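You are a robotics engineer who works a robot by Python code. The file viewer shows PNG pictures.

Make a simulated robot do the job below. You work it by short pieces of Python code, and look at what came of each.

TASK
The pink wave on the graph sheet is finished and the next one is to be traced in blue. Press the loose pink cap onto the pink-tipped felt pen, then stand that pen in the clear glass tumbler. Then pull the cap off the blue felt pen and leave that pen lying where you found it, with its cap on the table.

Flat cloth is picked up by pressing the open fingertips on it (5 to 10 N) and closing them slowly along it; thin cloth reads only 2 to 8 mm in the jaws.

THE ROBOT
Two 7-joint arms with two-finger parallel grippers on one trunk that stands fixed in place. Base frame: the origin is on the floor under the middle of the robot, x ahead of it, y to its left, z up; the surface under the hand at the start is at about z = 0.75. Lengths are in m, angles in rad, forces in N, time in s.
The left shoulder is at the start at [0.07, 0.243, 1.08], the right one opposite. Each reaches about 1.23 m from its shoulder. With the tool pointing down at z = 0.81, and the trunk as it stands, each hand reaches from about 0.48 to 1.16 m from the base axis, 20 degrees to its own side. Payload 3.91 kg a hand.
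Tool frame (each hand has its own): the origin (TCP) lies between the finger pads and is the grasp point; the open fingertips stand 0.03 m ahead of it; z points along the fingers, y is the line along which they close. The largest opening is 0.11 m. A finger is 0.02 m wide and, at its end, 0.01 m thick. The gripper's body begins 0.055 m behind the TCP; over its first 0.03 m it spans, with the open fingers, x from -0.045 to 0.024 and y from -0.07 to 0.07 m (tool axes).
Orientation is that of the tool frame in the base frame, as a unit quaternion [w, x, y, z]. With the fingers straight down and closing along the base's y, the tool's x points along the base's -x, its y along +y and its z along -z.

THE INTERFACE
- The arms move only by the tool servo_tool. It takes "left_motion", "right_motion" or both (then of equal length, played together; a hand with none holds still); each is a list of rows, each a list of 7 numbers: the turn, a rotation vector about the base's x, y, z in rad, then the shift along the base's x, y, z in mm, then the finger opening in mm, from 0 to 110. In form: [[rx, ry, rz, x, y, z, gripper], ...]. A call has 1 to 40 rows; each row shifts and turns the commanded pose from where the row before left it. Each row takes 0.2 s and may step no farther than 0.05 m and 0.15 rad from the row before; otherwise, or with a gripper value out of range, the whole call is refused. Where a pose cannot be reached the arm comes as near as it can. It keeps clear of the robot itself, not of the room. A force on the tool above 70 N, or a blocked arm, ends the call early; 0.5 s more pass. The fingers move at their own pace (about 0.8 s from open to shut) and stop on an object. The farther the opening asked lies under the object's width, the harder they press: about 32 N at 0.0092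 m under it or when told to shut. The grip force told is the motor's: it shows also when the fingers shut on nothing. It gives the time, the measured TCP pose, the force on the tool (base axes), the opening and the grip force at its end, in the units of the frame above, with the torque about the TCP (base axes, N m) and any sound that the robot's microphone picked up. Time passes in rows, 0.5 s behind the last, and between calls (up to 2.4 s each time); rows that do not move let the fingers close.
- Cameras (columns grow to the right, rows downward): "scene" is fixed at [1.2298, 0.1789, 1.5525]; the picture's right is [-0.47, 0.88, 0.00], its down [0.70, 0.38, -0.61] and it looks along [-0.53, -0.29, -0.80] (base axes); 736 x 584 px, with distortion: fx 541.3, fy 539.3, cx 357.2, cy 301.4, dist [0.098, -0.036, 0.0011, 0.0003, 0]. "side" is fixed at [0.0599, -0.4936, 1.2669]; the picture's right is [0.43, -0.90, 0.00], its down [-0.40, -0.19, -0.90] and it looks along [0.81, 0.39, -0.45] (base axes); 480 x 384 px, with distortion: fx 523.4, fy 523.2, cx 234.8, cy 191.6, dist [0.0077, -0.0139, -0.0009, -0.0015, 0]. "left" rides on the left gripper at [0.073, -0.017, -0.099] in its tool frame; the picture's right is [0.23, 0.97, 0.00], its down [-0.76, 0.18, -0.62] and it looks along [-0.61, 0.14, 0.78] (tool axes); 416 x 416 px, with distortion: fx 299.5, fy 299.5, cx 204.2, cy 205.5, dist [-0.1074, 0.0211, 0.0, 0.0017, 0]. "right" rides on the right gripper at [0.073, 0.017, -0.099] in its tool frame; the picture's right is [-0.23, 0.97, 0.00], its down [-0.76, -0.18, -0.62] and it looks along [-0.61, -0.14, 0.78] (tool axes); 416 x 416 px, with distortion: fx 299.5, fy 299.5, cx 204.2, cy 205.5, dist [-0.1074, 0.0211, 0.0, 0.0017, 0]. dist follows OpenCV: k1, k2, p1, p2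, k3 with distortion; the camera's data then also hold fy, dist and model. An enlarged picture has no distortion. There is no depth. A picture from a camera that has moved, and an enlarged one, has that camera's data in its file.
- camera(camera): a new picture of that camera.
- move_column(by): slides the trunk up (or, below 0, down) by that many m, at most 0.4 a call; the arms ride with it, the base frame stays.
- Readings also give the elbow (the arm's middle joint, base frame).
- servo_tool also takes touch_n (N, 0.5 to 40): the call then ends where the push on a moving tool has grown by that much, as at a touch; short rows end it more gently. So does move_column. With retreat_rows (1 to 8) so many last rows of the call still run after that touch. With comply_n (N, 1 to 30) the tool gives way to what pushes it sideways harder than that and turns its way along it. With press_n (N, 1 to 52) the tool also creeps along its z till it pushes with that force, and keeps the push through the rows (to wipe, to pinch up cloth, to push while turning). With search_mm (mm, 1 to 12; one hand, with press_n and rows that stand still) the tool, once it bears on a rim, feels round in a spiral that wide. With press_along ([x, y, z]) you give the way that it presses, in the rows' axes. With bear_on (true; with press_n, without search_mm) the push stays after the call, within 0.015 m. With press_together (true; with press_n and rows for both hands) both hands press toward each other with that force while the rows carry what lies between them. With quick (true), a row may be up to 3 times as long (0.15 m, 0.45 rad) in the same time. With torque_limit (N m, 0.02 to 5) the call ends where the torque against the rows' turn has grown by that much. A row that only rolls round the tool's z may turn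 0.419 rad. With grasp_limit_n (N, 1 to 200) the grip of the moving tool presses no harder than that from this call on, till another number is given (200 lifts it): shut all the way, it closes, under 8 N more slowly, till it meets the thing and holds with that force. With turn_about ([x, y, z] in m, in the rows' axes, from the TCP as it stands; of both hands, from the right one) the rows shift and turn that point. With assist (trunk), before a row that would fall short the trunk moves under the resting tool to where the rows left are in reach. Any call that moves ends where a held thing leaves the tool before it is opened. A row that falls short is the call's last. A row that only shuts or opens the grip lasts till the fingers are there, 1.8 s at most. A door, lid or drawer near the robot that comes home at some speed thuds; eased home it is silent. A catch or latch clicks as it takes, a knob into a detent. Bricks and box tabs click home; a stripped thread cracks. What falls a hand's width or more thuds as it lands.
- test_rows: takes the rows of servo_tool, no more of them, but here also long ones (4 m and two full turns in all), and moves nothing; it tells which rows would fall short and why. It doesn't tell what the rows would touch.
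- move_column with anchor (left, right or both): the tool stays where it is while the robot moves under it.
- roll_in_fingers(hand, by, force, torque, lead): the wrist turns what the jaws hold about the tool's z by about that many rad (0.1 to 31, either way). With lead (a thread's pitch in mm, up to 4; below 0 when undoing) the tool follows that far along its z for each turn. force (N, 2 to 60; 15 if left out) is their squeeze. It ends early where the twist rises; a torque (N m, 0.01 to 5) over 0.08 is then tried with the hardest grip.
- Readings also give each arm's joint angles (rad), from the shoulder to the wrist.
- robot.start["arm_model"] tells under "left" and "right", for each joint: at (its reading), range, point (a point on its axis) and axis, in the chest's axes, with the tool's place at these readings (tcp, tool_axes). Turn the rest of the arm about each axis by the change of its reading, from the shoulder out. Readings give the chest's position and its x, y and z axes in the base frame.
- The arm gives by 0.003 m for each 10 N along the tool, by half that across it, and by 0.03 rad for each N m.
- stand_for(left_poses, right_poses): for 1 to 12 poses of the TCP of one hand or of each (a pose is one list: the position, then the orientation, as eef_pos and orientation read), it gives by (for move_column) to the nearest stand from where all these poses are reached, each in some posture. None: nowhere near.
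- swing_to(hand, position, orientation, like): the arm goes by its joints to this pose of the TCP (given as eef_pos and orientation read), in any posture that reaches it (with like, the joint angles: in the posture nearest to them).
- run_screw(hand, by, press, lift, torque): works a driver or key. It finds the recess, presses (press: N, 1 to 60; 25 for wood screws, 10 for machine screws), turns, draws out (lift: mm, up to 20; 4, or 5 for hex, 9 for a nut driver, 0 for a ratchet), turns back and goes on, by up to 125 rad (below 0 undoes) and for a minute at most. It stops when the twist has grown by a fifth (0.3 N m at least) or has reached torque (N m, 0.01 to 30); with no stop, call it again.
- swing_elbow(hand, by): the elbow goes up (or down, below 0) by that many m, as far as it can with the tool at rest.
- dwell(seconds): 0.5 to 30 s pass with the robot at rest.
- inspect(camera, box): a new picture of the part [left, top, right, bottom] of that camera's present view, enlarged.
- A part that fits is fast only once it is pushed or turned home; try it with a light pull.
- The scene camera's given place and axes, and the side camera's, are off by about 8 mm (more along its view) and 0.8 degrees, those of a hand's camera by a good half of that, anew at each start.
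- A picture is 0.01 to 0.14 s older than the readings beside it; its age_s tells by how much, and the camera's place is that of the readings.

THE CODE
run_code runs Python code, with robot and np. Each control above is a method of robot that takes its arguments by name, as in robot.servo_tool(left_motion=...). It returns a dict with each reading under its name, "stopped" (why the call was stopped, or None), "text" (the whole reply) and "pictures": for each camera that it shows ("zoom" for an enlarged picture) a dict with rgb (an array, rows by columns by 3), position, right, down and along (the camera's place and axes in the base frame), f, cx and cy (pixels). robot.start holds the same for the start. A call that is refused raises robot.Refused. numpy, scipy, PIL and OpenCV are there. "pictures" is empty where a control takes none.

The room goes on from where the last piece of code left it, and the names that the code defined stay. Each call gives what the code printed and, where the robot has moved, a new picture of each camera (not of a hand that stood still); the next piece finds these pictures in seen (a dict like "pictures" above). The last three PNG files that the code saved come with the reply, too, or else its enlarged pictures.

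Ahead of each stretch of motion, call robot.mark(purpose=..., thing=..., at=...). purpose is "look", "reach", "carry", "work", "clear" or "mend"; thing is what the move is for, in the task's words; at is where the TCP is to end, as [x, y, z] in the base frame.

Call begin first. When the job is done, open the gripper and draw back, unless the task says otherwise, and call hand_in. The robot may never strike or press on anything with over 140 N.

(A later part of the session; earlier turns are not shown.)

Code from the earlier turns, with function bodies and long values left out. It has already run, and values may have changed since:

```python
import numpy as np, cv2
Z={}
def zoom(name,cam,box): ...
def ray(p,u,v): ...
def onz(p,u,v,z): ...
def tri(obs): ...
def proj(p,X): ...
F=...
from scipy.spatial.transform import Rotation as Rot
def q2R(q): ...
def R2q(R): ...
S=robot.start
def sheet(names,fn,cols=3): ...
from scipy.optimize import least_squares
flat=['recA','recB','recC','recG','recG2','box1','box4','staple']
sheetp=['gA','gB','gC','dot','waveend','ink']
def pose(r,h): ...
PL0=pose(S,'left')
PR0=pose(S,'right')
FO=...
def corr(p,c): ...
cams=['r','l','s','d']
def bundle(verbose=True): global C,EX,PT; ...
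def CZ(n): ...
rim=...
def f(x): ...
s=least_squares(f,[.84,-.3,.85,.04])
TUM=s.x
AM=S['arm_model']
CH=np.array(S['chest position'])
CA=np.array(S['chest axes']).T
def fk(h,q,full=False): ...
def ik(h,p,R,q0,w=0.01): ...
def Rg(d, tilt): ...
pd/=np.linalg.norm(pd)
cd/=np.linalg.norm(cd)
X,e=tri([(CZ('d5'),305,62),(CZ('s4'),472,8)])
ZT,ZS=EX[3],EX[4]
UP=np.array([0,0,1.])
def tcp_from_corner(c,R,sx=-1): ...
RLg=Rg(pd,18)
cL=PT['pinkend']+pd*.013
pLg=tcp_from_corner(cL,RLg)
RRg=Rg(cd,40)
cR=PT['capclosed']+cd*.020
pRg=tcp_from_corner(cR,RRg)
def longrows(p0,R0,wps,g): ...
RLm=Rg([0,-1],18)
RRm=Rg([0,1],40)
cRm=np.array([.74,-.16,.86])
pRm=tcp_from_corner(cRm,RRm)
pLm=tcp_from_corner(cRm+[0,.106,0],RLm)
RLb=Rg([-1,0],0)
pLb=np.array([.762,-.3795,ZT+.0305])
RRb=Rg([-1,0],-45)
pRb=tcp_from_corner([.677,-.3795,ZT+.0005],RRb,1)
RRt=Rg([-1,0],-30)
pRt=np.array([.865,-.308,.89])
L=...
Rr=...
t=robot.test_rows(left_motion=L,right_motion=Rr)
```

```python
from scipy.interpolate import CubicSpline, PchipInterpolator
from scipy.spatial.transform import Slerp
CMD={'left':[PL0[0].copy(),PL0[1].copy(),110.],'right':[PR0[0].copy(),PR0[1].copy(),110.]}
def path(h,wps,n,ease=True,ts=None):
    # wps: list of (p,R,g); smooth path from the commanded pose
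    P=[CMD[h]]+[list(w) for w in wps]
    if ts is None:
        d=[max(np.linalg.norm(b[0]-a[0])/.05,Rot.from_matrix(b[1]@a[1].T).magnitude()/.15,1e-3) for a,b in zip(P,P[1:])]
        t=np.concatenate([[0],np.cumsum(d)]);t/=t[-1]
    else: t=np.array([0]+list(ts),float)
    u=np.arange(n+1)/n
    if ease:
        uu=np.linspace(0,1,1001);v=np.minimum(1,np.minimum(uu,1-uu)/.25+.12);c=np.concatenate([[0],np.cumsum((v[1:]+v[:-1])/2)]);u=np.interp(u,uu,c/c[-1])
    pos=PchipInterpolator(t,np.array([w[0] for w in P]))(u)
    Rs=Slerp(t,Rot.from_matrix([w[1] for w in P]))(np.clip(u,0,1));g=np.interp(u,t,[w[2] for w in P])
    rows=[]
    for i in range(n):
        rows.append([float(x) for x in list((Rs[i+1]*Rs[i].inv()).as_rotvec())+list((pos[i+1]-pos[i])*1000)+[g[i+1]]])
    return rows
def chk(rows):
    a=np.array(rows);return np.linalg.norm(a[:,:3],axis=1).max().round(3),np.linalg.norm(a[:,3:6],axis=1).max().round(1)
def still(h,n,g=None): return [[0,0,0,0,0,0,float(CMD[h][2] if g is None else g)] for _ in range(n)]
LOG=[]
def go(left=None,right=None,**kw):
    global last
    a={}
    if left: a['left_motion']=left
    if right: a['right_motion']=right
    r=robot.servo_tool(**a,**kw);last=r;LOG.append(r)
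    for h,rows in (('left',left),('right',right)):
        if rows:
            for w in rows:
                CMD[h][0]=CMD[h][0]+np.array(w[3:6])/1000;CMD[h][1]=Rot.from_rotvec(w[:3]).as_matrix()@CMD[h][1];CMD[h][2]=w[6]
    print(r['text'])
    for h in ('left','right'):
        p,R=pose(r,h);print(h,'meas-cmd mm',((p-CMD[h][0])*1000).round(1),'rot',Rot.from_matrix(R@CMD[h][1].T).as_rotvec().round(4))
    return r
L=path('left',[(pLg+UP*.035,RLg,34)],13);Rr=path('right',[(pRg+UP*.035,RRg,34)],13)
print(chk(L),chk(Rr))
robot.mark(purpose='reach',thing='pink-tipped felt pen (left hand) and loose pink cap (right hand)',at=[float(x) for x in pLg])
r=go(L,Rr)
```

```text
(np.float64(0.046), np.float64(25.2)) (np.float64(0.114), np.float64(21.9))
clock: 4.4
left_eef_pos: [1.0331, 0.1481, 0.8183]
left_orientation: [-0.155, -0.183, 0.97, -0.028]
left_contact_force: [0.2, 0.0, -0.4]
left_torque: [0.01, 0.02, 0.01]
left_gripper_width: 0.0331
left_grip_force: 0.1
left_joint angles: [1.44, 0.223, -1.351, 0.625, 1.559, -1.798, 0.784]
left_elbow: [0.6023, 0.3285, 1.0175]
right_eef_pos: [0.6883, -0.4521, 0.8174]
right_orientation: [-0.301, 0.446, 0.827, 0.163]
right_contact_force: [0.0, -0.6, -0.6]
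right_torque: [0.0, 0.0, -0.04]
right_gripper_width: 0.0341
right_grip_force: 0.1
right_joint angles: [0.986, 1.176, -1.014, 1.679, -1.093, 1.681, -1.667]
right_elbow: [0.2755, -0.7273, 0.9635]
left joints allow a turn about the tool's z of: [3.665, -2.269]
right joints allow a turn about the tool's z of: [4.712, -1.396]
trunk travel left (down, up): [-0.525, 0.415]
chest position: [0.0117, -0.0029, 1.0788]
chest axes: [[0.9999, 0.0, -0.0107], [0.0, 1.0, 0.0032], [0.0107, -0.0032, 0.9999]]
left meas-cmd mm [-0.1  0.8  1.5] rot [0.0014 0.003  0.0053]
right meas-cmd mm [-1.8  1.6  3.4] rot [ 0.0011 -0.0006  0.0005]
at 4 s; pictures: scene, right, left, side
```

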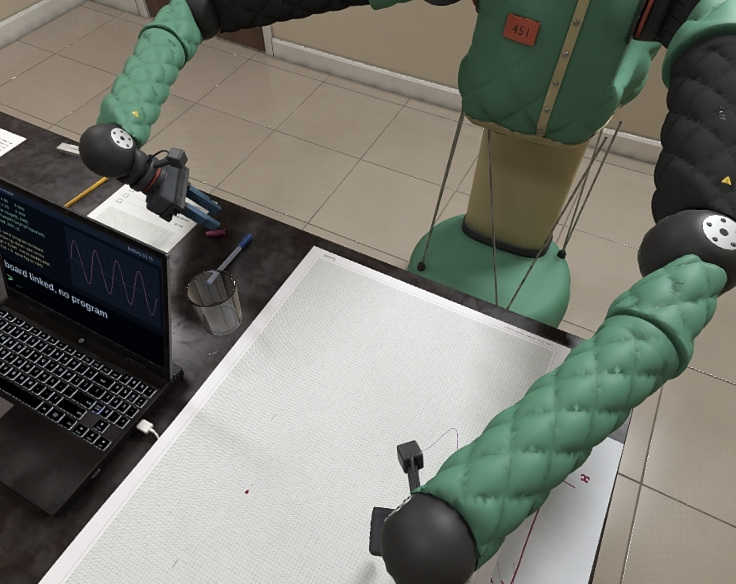

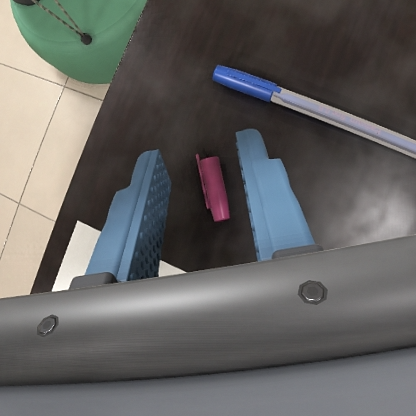

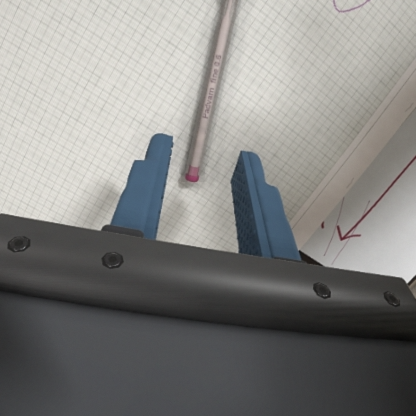

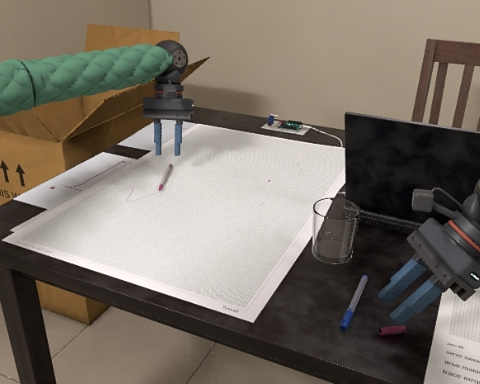

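```python
PL1=pose(r,'left');PR1=pose(r,'right')
for h,(p,R) in (('left',PL1),('right',PR1)): print(h,R.T@(seen[h]['position']-p))
Z['L1']=seen['left'];Z['R1']=seen['right']
zoom('r6','right',[145,115,275,245]);zoom('r7','right',[200,45,310,155]);zoom('l2','left',[140,95,270,225]);zoom('l3','left',[180,0,290,110])
zoom('d9','side',[365,245,465,345]);zoom('d10','side',[130,115,210,195]);zoom('s8','scene',[170,175,270,255])
sheet(['r6','r7','l2','l3'],'a.png',2);sheet(['d9','d10'],'b.png');sheet(['s8'],'c.png')
print(Z['r6']['position'],seen['right']['position'])
for n,k in [('r6','capopen'),('r6','capclosed'),('r7','bluecapend'),('r7','bluecapmouth'),('l2','pinkend'),('R1','recA')]: print(n,k,proj(CZ(n),PT[k]))
```

```text
left [ 0.0726 -0.0183 -0.0988]
right [ 0.0735  0.0188 -0.0973]
[ 0.7073 -0.4471  0.9392] [ 0.7073 -0.4471  0.9392]
r6 capopen [201.5344 148.1507]
r6 capclosed [237.9446 346.415 ]
r7 bluecapend [ 54.3068 122.0269]
r7 bluecapmouth [270.0948 196.1089]
l2 pinkend [166.7468 276.6786]
R1 recA [ 75.6205 223.1339]
at 4 s; pictures: a.png, b.png, c.png
```

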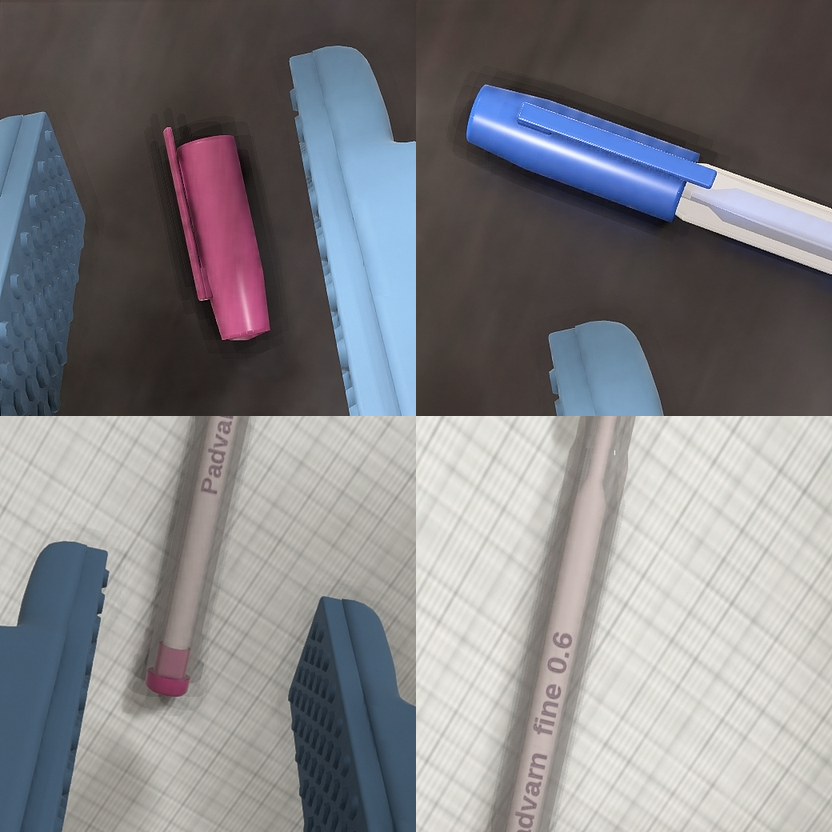

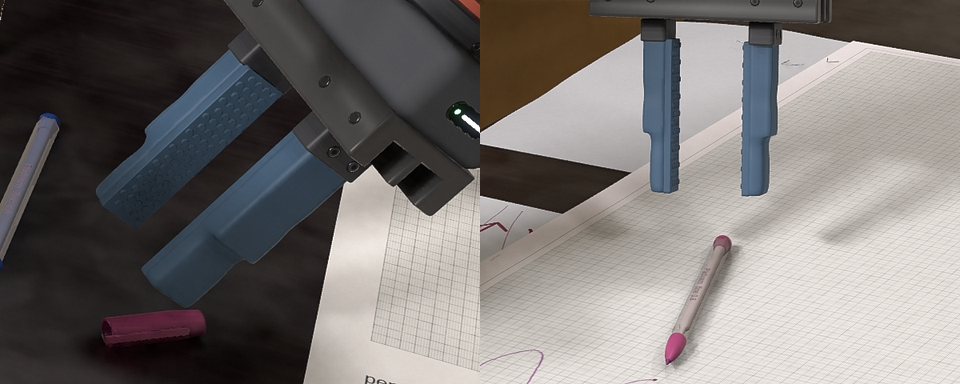

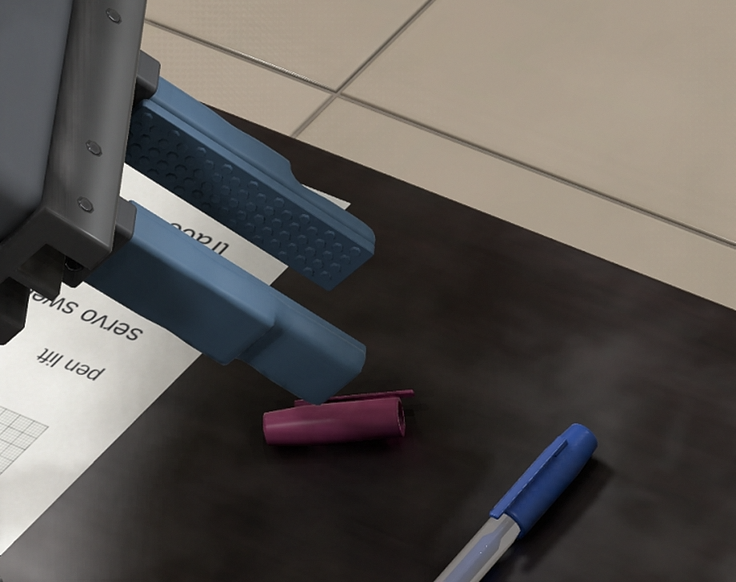

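```python
MOUNT={'left':np.array([.0726,-.0178,-.0987]),'right':np.array([.0730,.0174,-.0988])}
def cpose(r,h,pic=None):
    pic=pic or r['pictures'][h];p,R=pose(r,h);return pic['position']-R@MOUNT[h],R
F['capopen'].append(('r6',207.5,142));F['capclosed'].append(('r6',245,335))
F['bluecapend'].append(('r7',60,113));F['bluecapmouth'].append(('r7',270,188));F['pinkend'].append(('l2',168,273))
F['recA'].append(('R1',77.5,220.5));F['waveend'].append(('L1',380,-5)) if False else None
cL0,cR0,cL1,cR1=cpose(S,'left'),cpose(S,'right'),cpose(r,'left'),cpose(r,'right')
FO=[(n,u,v,(cL0 if P is PL0 else cR0),sx,y) for n,u,v,P,sx,y in FO]
FO+=[('r6',46,112,cR1,1,-.017),('r6',86,219,cR1,-1,-.017),('r6',290,56,cR1,1,.017),('l2',108,135,cL1,1,-.017),('l2',324,180,cL1,1,.017),('l2',289,283,cL1,-1,.017),
('d9',103,204,cR1,1,.017),('d9',137,227,cR1,-1,.017),('s8',375,253,cR1,1,-.017),('s8',333,291,cR1,-1,-.017),('d10',191,193,cL1,1,.017),('d10',266,196,cL1,1,-.017)]
bundle()
print((cL1[0]-CMD['left'][0])*1000,(cR1[0]-CMD['right'][0])*1000,(cL0[0]-PL0[0])*1000,(cR0[0]-PR0[0])*1000)
```

```text
Traceback (most recent call last):
  File "code14", line 8, in <module>
    cL0,cR0,cL1,cR1=cpose(S,'left'),cpose(S,'right'),cpose(r,'left'),cpose(r,'right')
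                                                     ~~~~~^^^^^^^^^^
  File "code14", line 4, in cpose
    pic=pic or r['pictures'][h];p,R=pose(r,h);return pic['position']-R@MOUNT[h],R
               ~~~~~~~~~~~~~^^^
KeyError: 'left'
at 4 s; pictures: none, as the robot has not moved
```

```python
cL0,cR0,cL1,cR1=cpose(S,'left'),cpose(S,'right'),cpose(r,'left',Z['L1']),cpose(r,'right',Z['R1'])
FO=[(n,u,v,(cL0 if P is PL0 else cR0),sx,y) for n,u,v,P,sx,y in FO]
FO+=[('r6',46,112,cR1,1,-.017),('r6',86,219,cR1,-1,-.017),('r6',290,56,cR1,1,.017),('l2',108,135,cL1,1,-.017),('l2',324,180,cL1,1,.017),('l2',289,283,cL1,-1,.017),
('d9',103,204,cR1,1,.017),('d9',137,227,cR1,-1,.017),('s8',375,253,cR1,1,-.017),('s8',333,291,cR1,-1,-.017),('d10',191,193,cL1,1,.017),('d10',266,196,cL1,1,-.017)]
bundle()
print((cL1[0]-CMD['left'][0])*1000,(cR1[0]-CMD['right'][0])*1000,(cL0[0]-PL0[0])*1000,(cR0[0]-PR0[0])*1000)
```

```text
pinktip l1 [-0.1 -0. ]; pinktip s2 [-0.2  0. ]; pinktip d3 [-0.3 -0. ]; [0.9174 0.1029 0.7544]
pinkend l1 [-0.5  0. ]; pinkend s2 [-0.  -0.4]; pinkend d3 [-0.2  0.3]; pinkend l2 [0.2 0.7]; [1.0455 0.1522 0.7557]
dot l1 [0.1 0.1]; dot s2 [-0.3 -0.1]; dot d3 [-0.3 -0.1]; [0.9087 0.104  0.7504]
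capopen r1 [0.6 0. ]; capopen s1 [-0.6 -0. ]; capopen d1 [-0.3  0.2]; capopen r6 [-0.4  0.2]; [ 0.6744 -0.429   0.7564]
capclosed r1 [0.1 0.2]; capclosed s1 [-0.2 -0.1]; capclosed d1 [-1.3  0.1]; capclosed r6 [-0.5  1. ]; [ 0.6951 -0.4603  0.7558]
bluecapend r1 [ 0.4 -0.2]; bluecapend s1 [0.3 0.2]; bluecapend d1 [ 0.4 -0.4]; bluecapend r7 [-0.3  0.4]; [ 0.6572 -0.3794  0.7569]
bluecapmouth r1 [ 0.8 -0.1]; bluecapmouth s1 [-0.8 -0.6]; bluecapmouth d1 [-0.3  0.7]; bluecapmouth r7 [0.4 0.3]; [ 0.6948 -0.3792  0.7571]
blueend r1 [ 0.4 -0.6]; blueend s1 [-1.  -0.1]; blueend d1 [-0.2 -0. ]; [ 0.7986 -0.3793  0.7554]
recA r4 [ 0.6 -0.1]; recA s6 [0.1 0.4]; recA R1 [-0.6  0.8]; [ 0.6062 -0.4992  0.75  ]
recB r4 [0.  0.1]; recB s6 [ 0.  -0.1]; [ 0.6055 -0.7092  0.7499]
recC r4 [ 0.1 -0.4]; recC d8 [ 0.2 -0.4]; [ 0.9026 -0.4997  0.7499]
recG r4 [-0.2 -0.2]; recG s6 [0.  0.5]; [ 0.7194 -0.5188  0.7503]
recG2 r4 [ 0.2 -0.3]; recG2 d8 [ 0.3 -0.2]; [ 0.8489 -0.5195  0.7499]
box1 r4 [0.  0.2]; box1 s6 [ 0.1 -0.2]; [ 0.64   -0.6835  0.7498]
box4 r4 [0.1 0. ]; box4 s6 [-0.  -0.1]; [ 0.6972 -0.6836  0.7499]
gA r5 [-0.1 -0. ]; gA s7 [ 0. -0.]; gA d7 [-0.1 -0.1]; [ 0.6177 -0.2553  0.7505]
gB r5 [-0.2  0.2]; gB s7 [ 0.3 -0.1]; gB d7 [-0.2  0. ]; [ 0.6361 -0.2355  0.7506]
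gC r5 [-0.1  0.2]; gC s7 [ 0.3 -0.2]; gC d7 [-0.1  0.1]; [ 0.6415 -0.2298  0.7505]
waveend s2 [0.  0.2]; waveend L0 [-0.1 -0.2]; [0.8824 0.1836 0.7506]
lap1 s5 [0. 0.]; lap1 d5 [ 0. -0.]; [ 0.9114 -0.2922  0.9926]
staple s5 [-0.6  0. ]; staple d2 [-1.3 -0.2]; staple r3 [-0.6 -0.3]; [ 0.9145 -0.2802  0.75  ]
ink S0 [0.6 0.1]; ink d6 [ 0.6 -0.1]; [ 1.0802 -0.0912  0.7505]
lf1 [-0.  -0.1]; lf1 [-0.1  0.1]; lf2 [-0.1  0.3]; lf2 [0.  0.5]; rf1 [-0.5 -0.1]; rf1 [-0.2 -0.2]; rf2 [ 0.1 -0.2]; rf2 [ 0.1 -0.1]; s4 [ 0.  -0.7]; s4 [ 0.3 -0.1]; s4 [-0.3 -0.6]; s3 [-0.   0.2]; s3 [ 0.1 -0.2]; s3 [-0.9 -0.1]; d4 [2.1 0.6]; d4 [ 0.9 -0.9]; d4 [0.2 1.3]; d5 [0.9 0.1]; d5 [ 1. -0.]; r6 [ 0.3 -0.1]; r6 [0.3 0.1]; r6 [-0.   0.3]; l2 [ 0. -0.]; l2 [-0.1 -0.1]; l2 [ 0.3 -1.1]; d9 [-0.7  0. ]; d9 [-0.9  0.2]; s8 [0.1 1.1]; s8 [-0.8  0.9]; d10 [-0.1  0.8]; d10 [-1.9  0.5]; 
 {'r': array([0.0004, 0.0011, 0.0074, 0.0037, 0.002 , 0.0073]), 'l': array([ 0.0016,  0.0027, -0.0089,  0.0019, -0.0045,  0.0024]), 's': array([-0.0056,  0.0049,  0.0047, -0.0006, -0.0028,  0.0053]), 'd': array([-0.0028, -0.0043,  0.0006, -0.0043,  0.0007, -0.0029])} [0.0097 0.0292 0.0006 0.75   0.7505] [0.0001 0.0006 0.0002 0.0007 0.0006] 36.829124982413205
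[0.0429 0.3533 1.6534] [-1.4749  3.5672  2.5863] [ 0.2381 -0.3475 -0.7094] [-0.2327 -0.5458  0.6542]
at 4 s; pictures: none, as the robot has not moved
```

```python
ZT,ZS=EX[3],EX[4]
co=onz(CZ('r6'),207.5,142,.7562);cc=onz(CZ('r6'),245,335,.7558);cd=co-cc;cd[2]=0;print(co,cc,np.linalg.norm(cd));cd/=np.linalg.norm(cd)
pe=onz(CZ('l2'),168,273,.7555);pd=PT['pinktip']-PT['pinkend'];pd[2]=0;pd/=np.linalg.norm(pd)
print(pe,pd,cd, 'barrel dir',(lambda v:v/np.linalg.norm(v))(onz(CZ('l3'),186,20,.7552)-pe))
RLg=Rg(pd,18);cL=pe+pd*.013;cL[2]=ZS+.0005;pLg=tcp_from_corner(cL,RLg)
RRg=Rg(cd,40);cR=cc+cd*.020-RRg[:,1]*.0010;cR[2]=ZT+.0005;pRg=tcp_from_corner(cR,RRg)
# resync my record of the commanded poses with where the hands stand
CMD['left'][0]=(cL1[0]*2+PL1[0])/3;CMD['left'][1]=PL1[1];CMD['right'][0]=(cR1[0]*2+PR1[0])/3;CMD['right'][1]=PR1[1]
print((pLg-CMD['left'][0])*1000,(pRg-CMD['right'][0])*1000)
L=path('left',[(pLg,RLg,26)],7);Rr=path('right',[(pRg,RRg,28)],7)
robot.mark(purpose='reach',thing='pink-tipped felt pen (left hand) and loose pink cap (right hand)',at=[float(x) for x in pLg])
r=go(L,Rr,touch_n=4)
```

```text
[ 0.6747 -0.4286  0.7562] [ 0.6952 -0.4593  0.7558] 0.03688207185333565
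[1.045  0.1517 0.7555] [-0.9333 -0.3591  0.    ] [-0.5572  0.8304  0.    ] barrel dir [-0.9304 -0.3665 -0.0029]
[ -0.6005  -0.9115 -35.7521] [  1.1974  -2.0557 -36.9666]
clock: 6.5
left_eef_pos: [1.0306, 0.1482, 0.7827]
left_orientation: [-0.152, -0.178, 0.972, -0.026]
left_contact_force: [-0.5, 0.3, 1.1]
left_torque: [0.01, 0.0, -0.02]
left_gripper_width: 0.0262
left_grip_force: 0.1
left_joint angles: [1.403, 0.222, -1.347, 0.627, 1.534, -1.761, 0.768]
left_elbow: [0.5991, 0.3267, 0.9943]
right_eef_pos: [0.6902, -0.4555, 0.7805]
right_orientation: [-0.302, 0.443, 0.828, 0.161]
right_contact_force: [-0.5, 0.4, -0.2]
right_torque: [-0.02, 0.01, 0.0]
right_gripper_width: 0.0283
right_grip_force: 0.0
right_joint angles: [0.949, 1.164, -1.026, 1.655, -1.122, 1.656, -1.71]
right_elbow: [0.2791, -0.7254, 0.9498]
left joints allow a turn about the tool's z of: [3.665, -2.269]
right joints allow a turn about the tool's z of: [4.712, -1.222]
trunk travel left (down, up): [-0.525, 0.415]
chest position: [0.0118, -0.0031, 1.0788]
chest axes: [[0.9999, 0.0001, -0.0107], [-0.0001, 1.0, 0.0035], [0.0107, -0.0035, 0.9999]]
left meas-cmd mm [-2.   1.3  0.1] rot [ 0.005  -0.003  -0.0056]
right meas-cmd mm [ 0.5 -2.6  0.6] rot [ 0.0002  0.0013 -0.0024]
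at 7 s; pictures: scene, right, left, side
```

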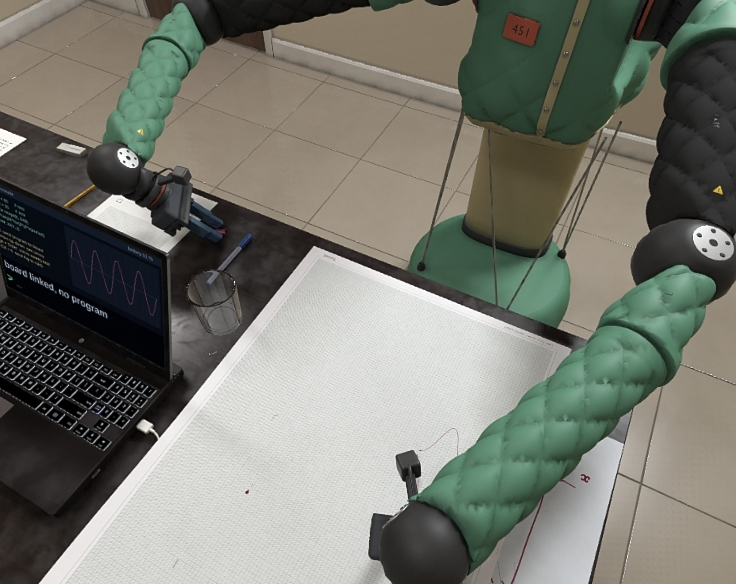

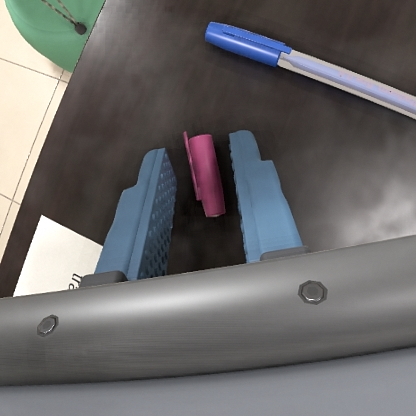

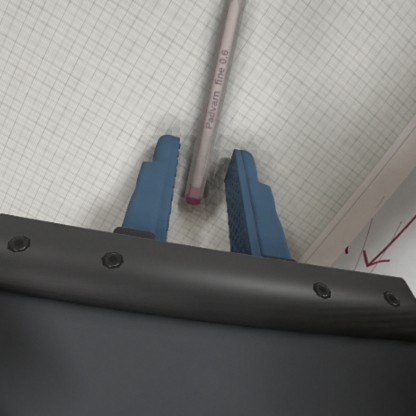

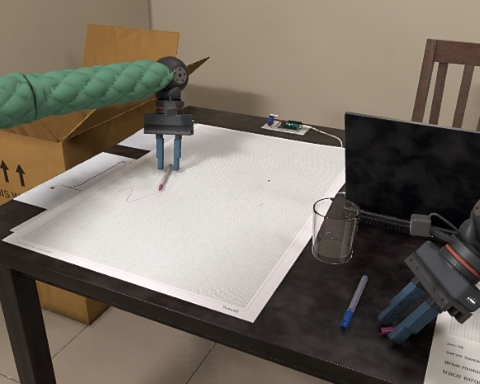

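```python
Z['L2']=seen['left'];Z['R2']=seen['right']
cL2,cR2=cpose(r,'left',Z['L2']),cpose(r,'right',Z['R2'])
print((cL2[0]-CMD['left'][0])*1000,(cR2[0]-CMD['right'][0])*1000)
zoom('r8','right',[145,115,265,235]);zoom('l4','left',[145,110,265,230])
zoom('d11','side',[355,285,435,349]);zoom('d12','side',[130,135,210,199]);zoom('s9','scene',[170,195,270,275])
sheet(['r8','l4'],'a.png',2);sheet(['d11','d12'],'b.png');sheet(['s9'],'c.png')
for n,P,w in (('d11',cR2,.014),('s9',cR2,.014),('r8',cR2,.014),('d12',cL2,.013),('l4',cL2,.013)):
    print(n,[(sx,sy,proj(CZ(n),P[0]+P[1]@np.array([sx*.0097,sy*(w+.0006),.0295])).round(0)) for sx in (1,-1) for sy in (1,-1)])
print('corner z',(cL2[0]+cL2[1]@[-.01,0,.03]),(cR2[0]+cR2[1]@[-.01,0,.03]))
```

```text
[-2.8104 -0.2412 -0.3111] [-0.4797 -2.4566 -1.77  ]
d11 [(1, 1, array([149., 221.])), (1, -1, array([197., 304.])), (-1, 1, array([200., 255.])), (-1, -1, array([250., 338.]))]
s9 [(1, 1, array([383., 292.])), (1, -1, array([388., 217.])), (-1, 1, array([338., 327.])), (-1, -1, array([344., 253.]))]
r8 [(1, 1, array([289.,  65.])), (1, -1, array([ 73., 113.])), (-1, 1, array([315., 190.])), (-1, -1, array([115., 232.]))]
d12 [(1, 1, array([191., 212.])), (1, -1, array([259., 215.])), (-1, 1, array([202., 206.])), (-1, -1, array([269., 209.]))]
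l4 [(1, 1, array([309., 137.])), (1, -1, array([128.,  99.])), (-1, 1, array([274., 244.])), (-1, -1, array([106., 211.]))]
corner z [1.0301 0.1469 0.7507] [ 0.6828 -0.4457  0.7487]
at 7 s; pictures: a.png, b.png, c.png
```

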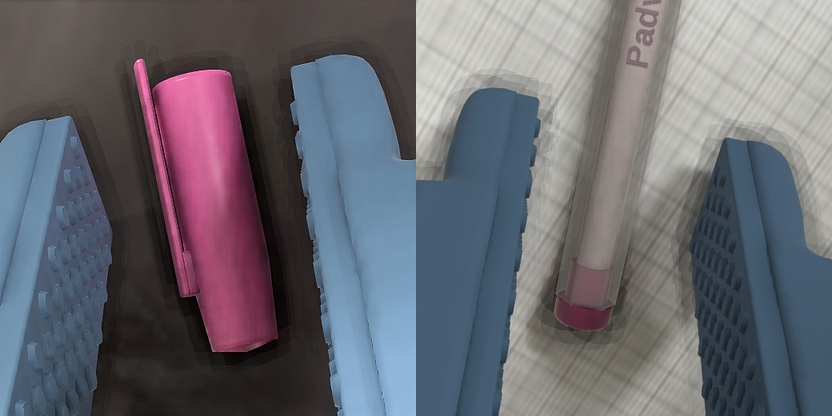

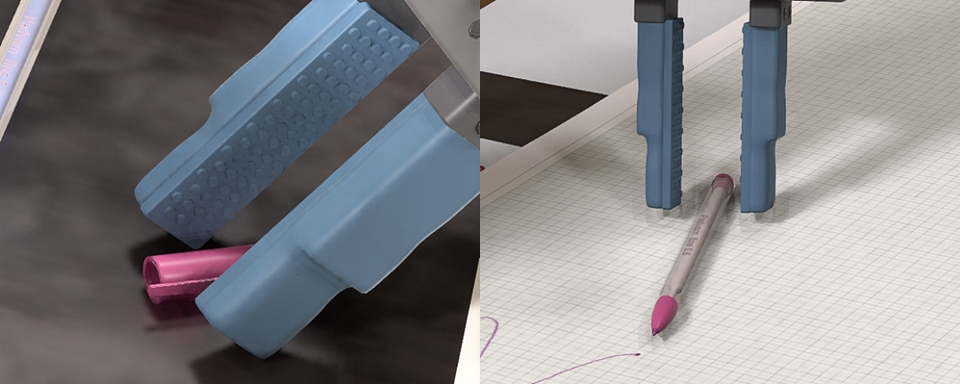

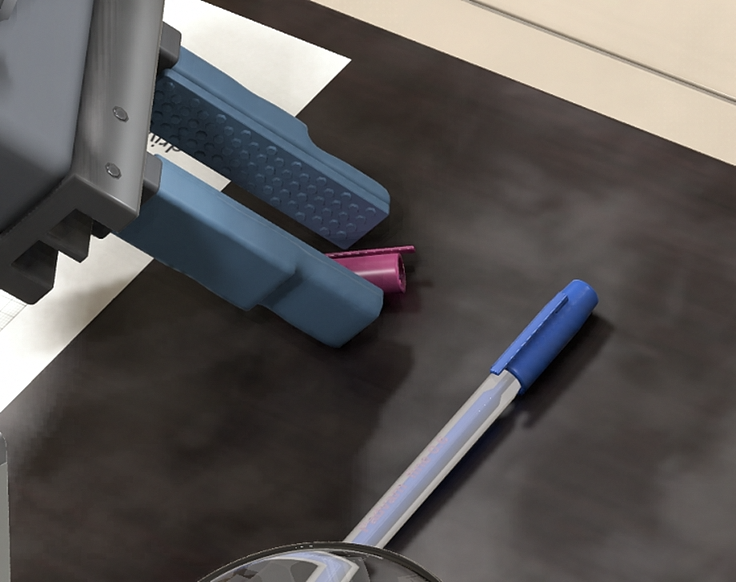

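```python
robot.mark(purpose='reach',thing='pink-tipped felt pen (left hand) and loose pink cap (right hand)',at=[float(x) for x in pLg])
r=go(still('left',1,14)+still('left',1,0),still('right',1,17)+still('right',1,0))
```

```text
clock: 7.7
left_eef_pos: [1.0316, 0.1473, 0.7828]
left_orientation: [-0.152, -0.179, 0.972, -0.027]
left_contact_force: [-0.5, 1.2, 1.3]
left_mean force: [0.36, 0.23, 0.75]
left_torque: [0.03, 0.02, -0.03]
left_gripper_width: 0.0083
left_grip_force: 31.7
left_joint angles: [1.403, 0.218, -1.346, 0.618, 1.534, -1.763, 0.763]
left_elbow: [0.6004, 0.3218, 0.9956]
right_eef_pos: [0.6895, -0.4554, 0.7807]
right_orientation: [-0.304, 0.443, 0.828, 0.161]
right_contact_force: [-0.2, 0.1, 1.7]
right_mean force: [-0.13, -0.07, 0.27]
right_torque: [0.05, 0.04, -0.01]
right_gripper_width: 0.0118
right_grip_force: 31.9
right_joint angles: [0.948, 1.162, -1.026, 1.651, -1.121, 1.658, -1.71]
right_elbow: [0.2818, -0.7234, 0.9517]
left joints allow a turn about the tool's z of: [3.665, -2.269]
right joints allow a turn about the tool's z of: [4.712, -1.222]
trunk travel left (down, up): [-0.525, 0.415]
chest position: [0.0115, -0.0029, 1.0788]
chest axes: [[0.9999, 0.0001, -0.0105], [0.0, 1.0, 0.0032], [0.0105, -0.0032, 0.9999]]
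left meas-cmd mm [-1.   0.4  0.2] rot [ 0.0033 -0.0033 -0.0033]
right meas-cmd mm [-0.2 -2.5  0.8] rot [ 0.0019  0.0046 -0.0018]
at 8 s; pictures: scene, right, left, side
```

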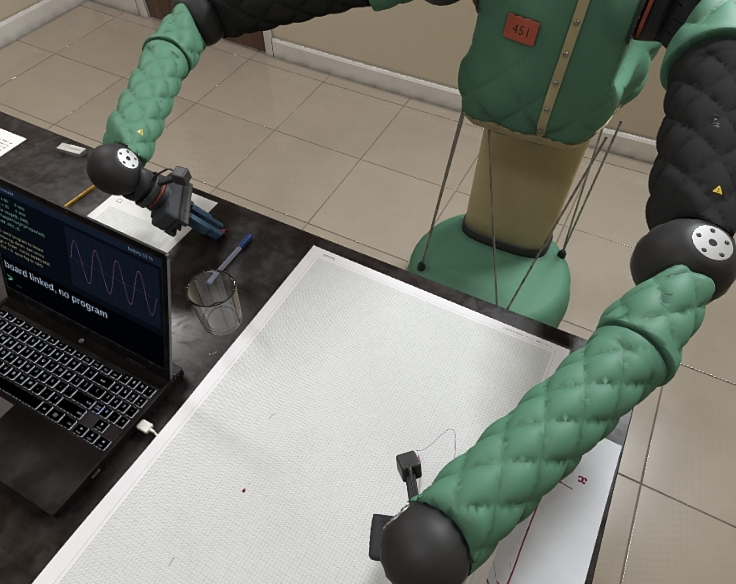

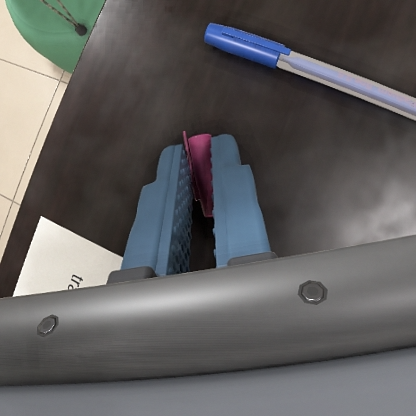

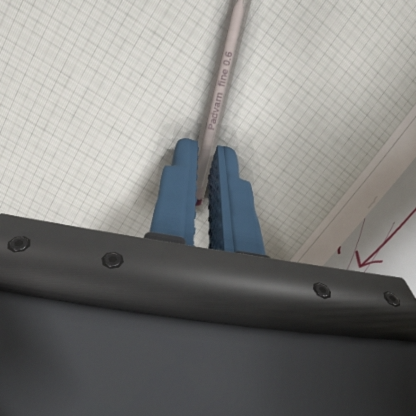

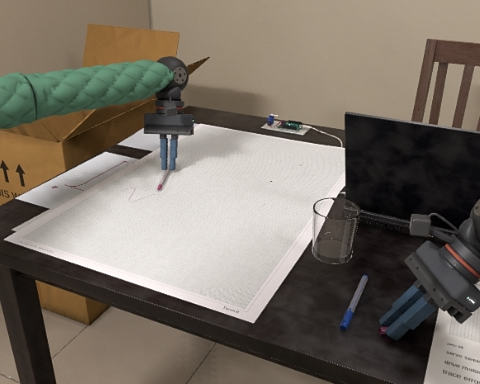

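```python
Z['S3']=seen['scene']
zoom('r9','right',[145,115,265,235]);zoom('l5','left',[145,110,265,230])
zoom('d13','side',[355,285,435,349]);zoom('d14','side',[130,135,210,199]);zoom('s10','scene',[290,230,390,310])
sheet(['r9','l5'],'a.png',2);sheet(['d13','d14'],'b.png');sheet(['s10'],'c.png')
print('ink now',onz(CZ('S3'),243.7,490.3,ZS),PT['ink'])
```

```text
ink now [ 1.0807 -0.0967  0.7505] [ 1.0802 -0.0912  0.7505]
at 10 s; pictures: a.png, b.png, c.png
```

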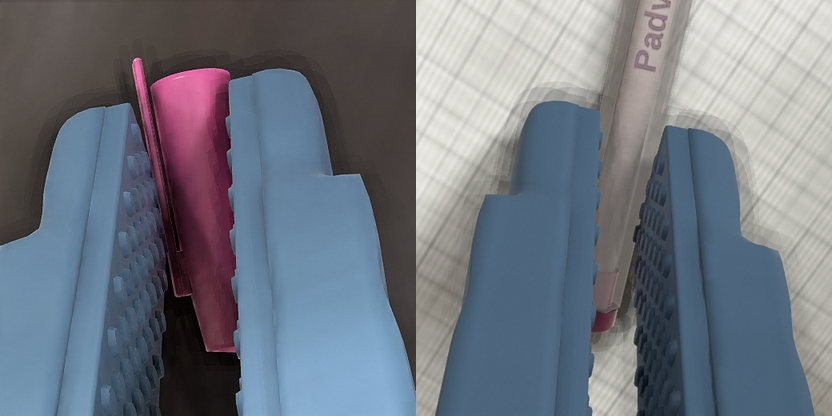

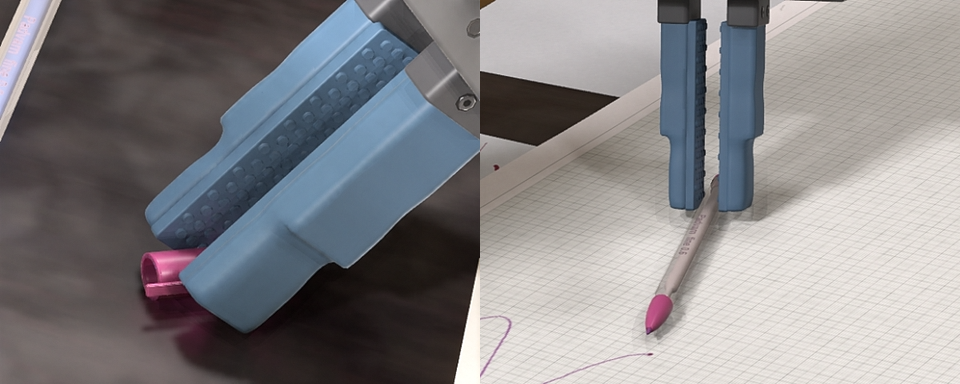

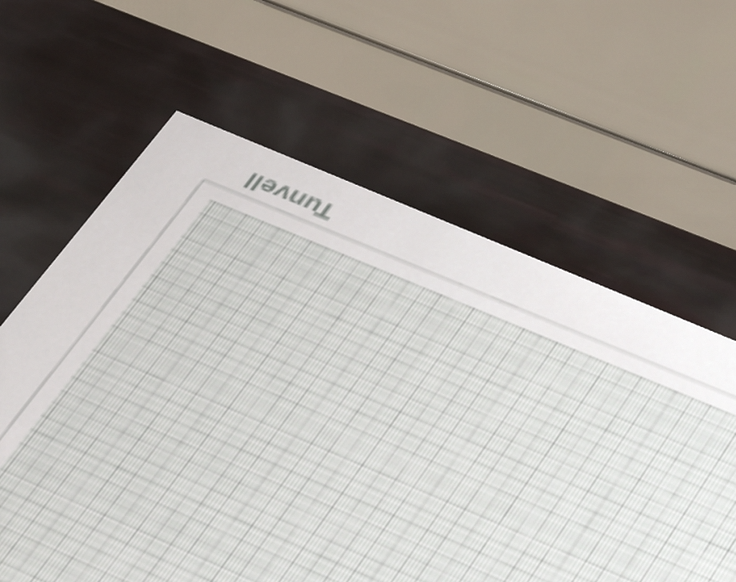

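```python
CMD['right'][0]=np.array([.6897,-.4553,.7803]);CMD['left'][0]=np.array([1.0312,.1473,.7827])
RLm=Rg([0,-1],18);RRm=Rg([0,1],40)
cRm=np.array([.74,-.16,.86]);pRm=tcp_from_corner(cRm,RRm)
pLm=tcp_from_corner([.741,-.0075,.8616],RLm)
L=path('left',[(CMD['left'][0]+[-.004,0,.03],CMD['left'][1],0),(pLm+[.03,.025,0],Rg([-.15,-1],18),0),(pLm,RLm,0)],17,ts=[.12,.86,1])
Rr=path('right',[(CMD['right'][0]+[0,.004,.03],CMD['right'][1],0),(pRm+[-.005,-.04,-.004],RRm,0),(pRm,RRm,0)],17,ts=[.12,.86,1])
print(chk(L),chk(Rr));t=robot.test_rows(left_motion=L,right_motion=Rr);print(t['text'])
assert 'every row is in reach' in t['text']
robot.mark(purpose='carry',thing='pink-tipped felt pen and pink cap, into line with each other',at=[float(x) for x in pLm])
r=go(L,Rr)
```

```text
(np.float64(0.104), np.float64(37.7)) (np.float64(0.058), np.float64(31.5))
every row is in reach
clock: 14.6
left_eef_pos: [0.9979, 0.1347, 0.8383]
left_orientation: [-0.144, -0.292, 0.945, -0.043]
left_contact_force: [1.5, -0.5, -0.7]
left_torque: [0.02, 0.01, -0.02]
left_gripper_width: 0.0083
left_grip_force: 32.3
left_joint angles: [1.407, 0.351, -1.306, 0.918, 1.595, -1.754, 1.169]
left_elbow: [0.5824, 0.3962, 1.0043]
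right_eef_pos: [0.6965, -0.425, 0.8313]
right_orientation: [-0.293, 0.495, 0.797, 0.182]
right_contact_force: [-0.5, -1.8, -0.2]
right_torque: [0.02, 0.0, -0.03]
right_gripper_width: 0.0001
right_grip_force: 23.9
right_joint angles: [0.986, 1.171, -0.991, 1.723, -1.086, 1.6, -1.52]
right_elbow: [0.279, -0.7278, 0.9622]
left joints allow a turn about the tool's z of: [4.014, -1.745]
right joints allow a turn about the tool's z of: [4.538, -1.571]
trunk travel left (down, up): [-0.522, 0.418]
chest position: [0.0126, -0.0058, 1.0799]
chest axes: [[0.9999, 0.0009, -0.0115], [-0.0008, 1.0, 0.0044], [0.0115, -0.0044, 0.9999]]
stopped in row 7 (right hand): the held thing left the tool; the commanded pose is now the measured one
left meas-cmd mm [256.9 142.4 -54.9] rot [ 0.013  -0.0035 -0.9719]
right meas-cmd mm [ -43.5 -253.4  -58.1] rot [0.0064 0.0014 0.4592]
at 15 s; pictures: scene, right, left, side
```

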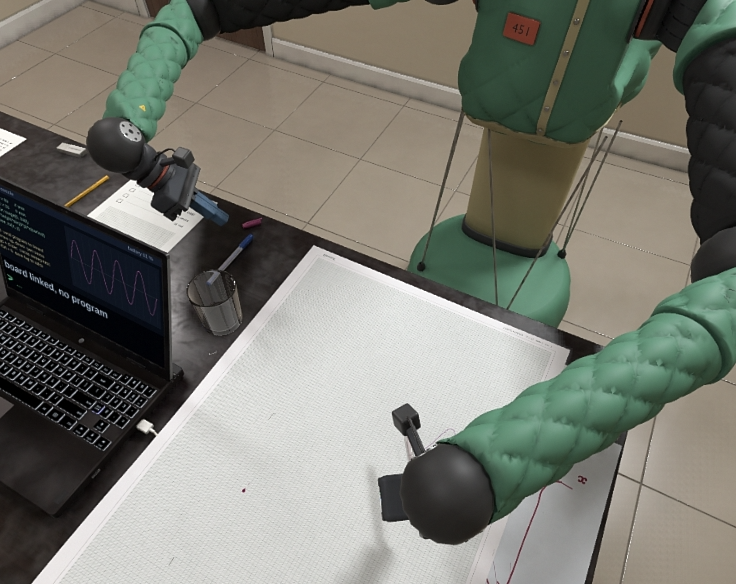

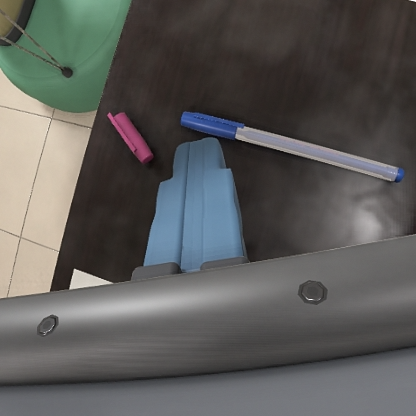

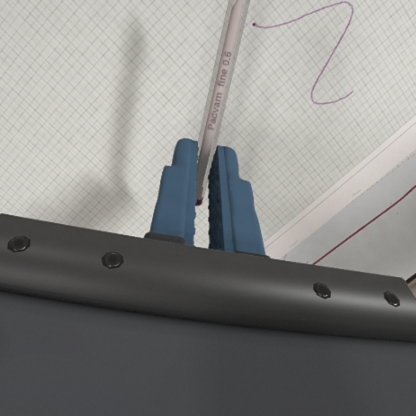

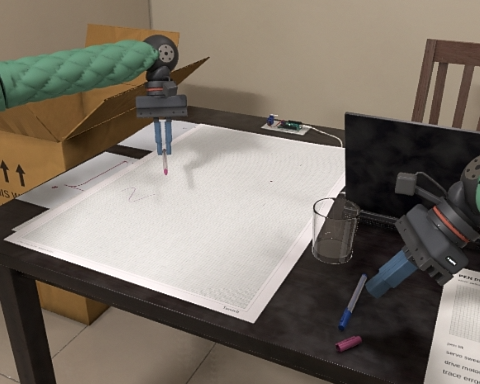

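```python
for h in ('left','right'):
    p,R=pose(r,h);CMD[h][0]=p;CMD[h][1]=R
Z['R4']=seen['right'];Z['L4']=seen['left'];r4=r
zoom('r10','right',[90,98,170,178]);zoom('r11','right',[170,90,260,180]);zoom('l6','left',[145,110,265,230])
zoom('d15','side',[315,300,395,364]);zoom('d16','side',[125,125,205,189]);zoom('s11','scene',[200,195,290,267])
sheet(['r10','r11','l6'],'a.png',3);sheet(['d15','d16'],'b.png');sheet(['s11'],'c.png')
```

```text
at 15 s; pictures: a.png, b.png, c.png
```

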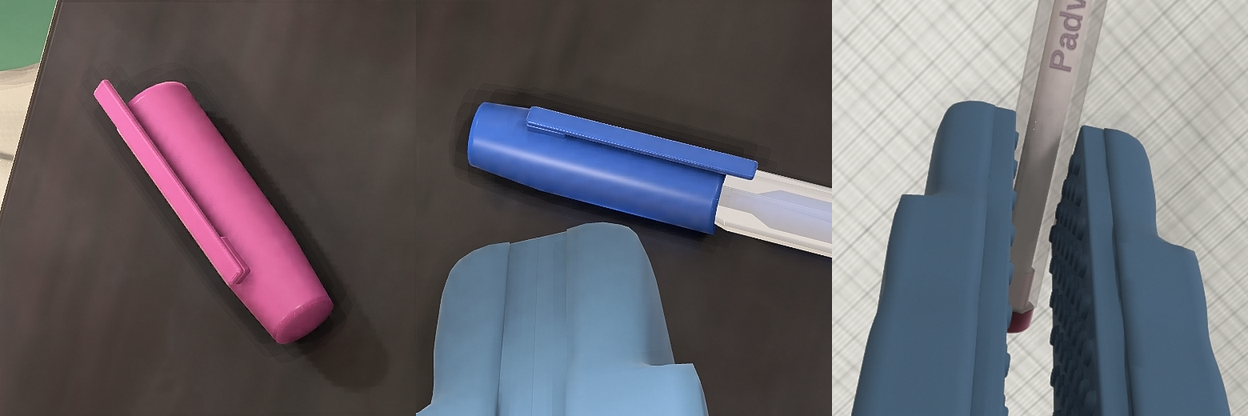

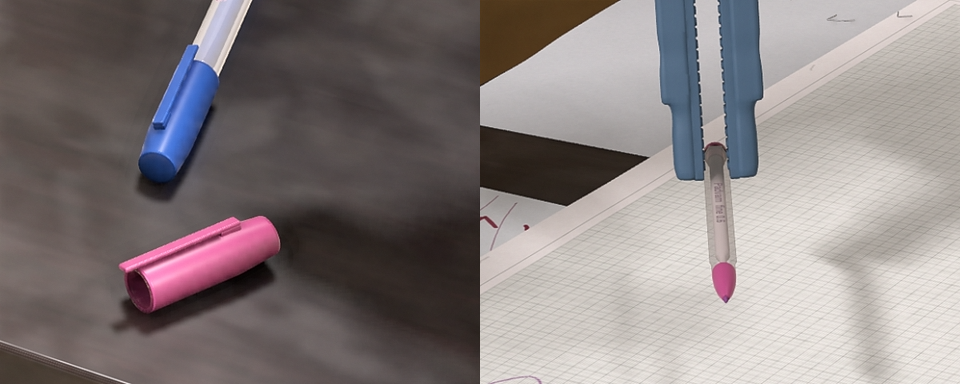

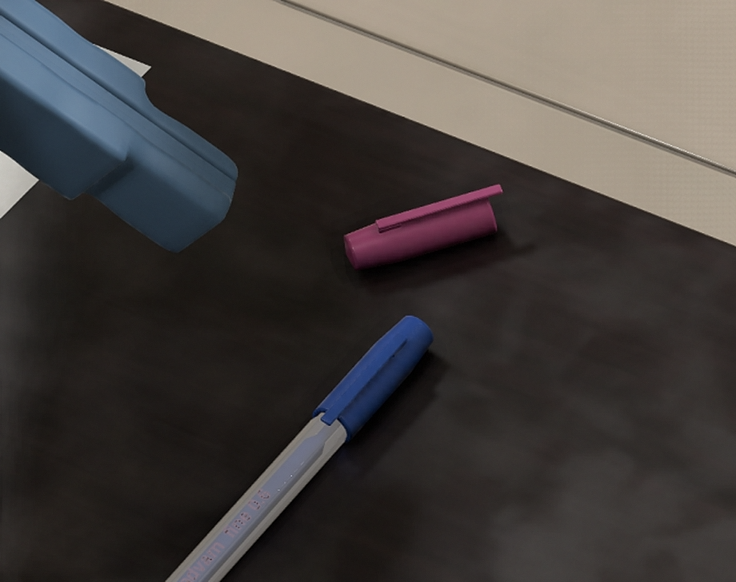

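```python
o={'mouth':[('r10',155,93),('d15',139,292),('s11',491,214)],'closed':[('r10',305,321),('d15',271,233),('s11',352,251)],
'blue':[('r11',60,133),('d15',157,167),('s11',419,327)],'bluem':[('r11',303,203),('s11',333,424),('d15',202,72)]}
G={}
for k,v in o.items():
    print(k,*tri([(CZ(n),u,w) for n,u,w in v]))
    G[k]=[onz(CZ(n),u,w,.756) for n,u,w in v]
    for g in G[k]: print('    ',g)
# diameters
def wid(n,a,b,z): return np.linalg.norm(onz(CZ(n),*a,z)-onz(CZ(n),*b,z))*1000
print('cap dia',wid('r8',(152,84),(231,76),.756),'with clip',wid('r8',(139,86),(231,76),.756),'barrel',wid('l4',(170,160),(235,168),.755),wid('l4',(138,312),(197,318),.755))
m=np.mean(G['mouth'][1:],0);c=np.mean(G['closed'][1:],0);b=np.mean(G['blue'][1:],0)
cd=m-c;print(np.linalg.norm(cd));cd/=np.linalg.norm(cd);Rv=Rg(cd,0);print(cd,'blue end in cap frame',Rv.T@(b-c))
print('edge',onz(CZ('s11'),400,117,.75),onz(CZ('s11'),700,232,.75))
```

```text
mouth [ 0.6132 -0.3845  0.7561] [1.2, 0.2, 1.2]
     [ 0.6117 -0.3843  0.756 ]
     [ 0.6136 -0.3845  0.756 ]
     [ 0.6146 -0.3841  0.756 ]
closed [ 0.6426 -0.408   0.7578] [1.5, 0.9, 1.2]
     [ 0.6411 -0.4091  0.756 ]
     [ 0.6459 -0.4071  0.756 ]
     [ 0.6421 -0.4079  0.756 ]
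blue [ 0.6566 -0.377   0.7563] [0.2, 0.2, 0.3]
     [ 0.6565 -0.3767  0.756 ]
     [ 0.6566 -0.3769  0.756 ]
     [ 0.6563 -0.3775  0.756 ]
bluem [ 0.6939 -0.3778  0.7567] [0.6, 0.8, 0.6]
     [ 0.6936 -0.3782  0.756 ]
     [ 0.6934 -0.3774  0.756 ]
     [ 0.6958 -0.3777  0.756 ]
cap dia 10.931348164234263 with clip 12.76052480369399 barrel 9.933878049375485 9.462896133539012
0.037855061414476456
[-0.7897  0.6134  0.    ] blue end in cap frame [0.0088 0.0315 0.    ]
edge [ 0.591  -0.4299  0.75  ] [ 0.5904 -0.3371  0.75  ]
at 15 s; pictures: none, as the robot has not moved
```

```python
from scipy.spatial import cKDTree
def boxpts(lo,hi,s=.005):
    g=np.meshgrid(*[np.linspace(a,b,max(2,int((b-a)/s)+1)) for a,b in zip(lo,hi)]);return np.stack([x.ravel() for x in g],1)
def sph(c,r,n=400):
    v=np.random.RandomState(0).randn(n,3);return np.array(c)+r*v/np.linalg.norm(v,axis=1)[:,None]
def handpts(h,w=.012):
    s=1 if h=='right' else -1
    a=np.linspace(0,2*np.pi,40)
    P=[boxpts([-.026,-.06,-.10],[.026,.06,-.055]),boxpts([-.045,-.018,-.10],[-.024,.018,-.06]),sph([0,0,-.19],.049,900),sph([.079,s*.02,-.111],.023),sph([.05,s*.012,-.125],.013,100),
       boxpts([-.01,w/2,-.055],[.01,w/2+.014,0]),boxpts([-.01,-w/2-.014,-.055],[.01,-w/2,0]),boxpts([-.01,w/2,0],[.01,w/2+.01,.03]),boxpts([-.01,-w/2-.01,0],[.01,-w/2,.03])]
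    P+=[np.stack([.043*np.cos(a),.043*np.sin(a),0*a+z],1) for z in np.linspace(-.14,-.10,6)]
    return np.vstack(P)
def clear(pl,Rl,pr,Rr_,wl=.01,wr=.012):
    A=handpts('left',wl)@Rl.T+pl;B=handpts('right',wr)@Rr_.T+pr
    return cKDTree(A).query(B)[0].min()
RY=lambda d:Rot.from_rotvec([0,np.radians(d),0]).as_matrix()
J=np.array([.74,-.14,.865])  # cap mouth
for tilt in (0,5):
  for psi in (35,45,55,65):
    Rr_=Rg([0,1],tilt);pr=J+[0,-.016,-.005]-Rr_@[0,0,.03]
    Rl=RY(-psi)@Rg([0,-1],18);pl=J+[0,.104-.015,0]+RY(-psi)@[0,0,-.0045]-Rl@[-.01,0,.03]
    print(tilt,psi,round(clear(pl,Rl,pr,Rr_),4),ik('left',pl,Rl,np.array(r['left_joint angles']))[0])
m=np.array([.6134,-.3843,.7556]);c=np.array([.6432,-.408,.7556]);cd=(m-c)/np.linalg.norm(m-c)
RRg=Rg(cd,0);pRg=c+cd*.022;pRg[2]=ZT+.0305
Rr=path('right',[(pRg+UP*.024,RRg,24)],9);print(chk(Rr));t=robot.test_rows(right_motion=Rr);print(t['text'])
assert 'every row is in reach' in t['text']
robot.mark(purpose='mend',thing='loose pink cap, picked up again after it slipped',at=[float(x) for x in pRg])
r=go(None,Rr)
```

```text
0 35 0.0179 [ 0.9137  0.3874 -0.9186  2.0599  0.6533 -1.6216  2.6622]
0 45 0.03 [ 0.8281  0.3731 -0.8937  2.1136  0.4431 -1.5684  2.5879]
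0 55 0.0459 [ 0.7396  0.3598 -0.8756  2.1524  0.2379 -1.4818  2.5135]
0 65 0.0601 [ 0.6399  0.3395 -0.8498  2.1744  0.0379 -1.3612  2.4354]
5 35 0.0285 [ 0.9137  0.3874 -0.9186  2.0599  0.6533 -1.6216  2.6622]
5 45 0.0386 [ 0.8281  0.3731 -0.8937  2.1136  0.4431 -1.5684  2.5879]
5 55 0.0513 [ 0.7396  0.3598 -0.8756  2.1524  0.2379 -1.4818  2.5135]
5 65 0.0638 [ 0.6399  0.3395 -0.8498  2.1744  0.0379 -1.3612  2.4354]
(np.float64(0.114), np.float64(11.2))
every row is in reach
clock: 17.4
left_eef_pos: [0.9959, 0.1358, 0.8388]
left_orientation: [-0.143, -0.291, 0.945, -0.044]
left_contact_force: [-0.2, 0.8, 0.4]
left_torque: [-0.02, 0.03, 0.0]
left_gripper_width: 0.0083
left_grip_force: 31.7
left_joint angles: [1.407, 0.349, -1.304, 0.916, 1.593, -1.754, 1.168]
left_elbow: [0.5861, 0.3947, 1.0035]
right_eef_pos: [0.6251, -0.3941, 0.8082]
right_orientation: [0.002, 0.331, 0.944, -0.003]
right_contact_force: [0.2, -0.3, 0.2]
right_torque: [0.01, -0.01, -0.01]
right_gripper_width: 0.0239
right_grip_force: 0.0
right_joint angles: [1.019, 1.232, -1.091, 2.133, -1.761, 1.627, -1.613]
right_elbow: [0.2611, -0.7448, 0.9853]
right joints allow a turn about the tool's z of: [4.538, -1.396]
trunk travel left (down, up): [-0.522, 0.418]
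chest position: [0.0113, -0.0022, 1.0798]
chest axes: [[0.9999, 0.0, -0.0101], [0.0, 1.0, 0.0025], [0.0101, -0.0025, 0.9999]]
left meas-cmd mm [-2.   1.1  0.5] rot [-0.0016 -0.0026 -0.0015]
right meas-cmd mm [-0.9  0.2  3.7] rot [-0.007  -0.0018 -0.0026]
at 17 s; pictures: scene, right, side
```

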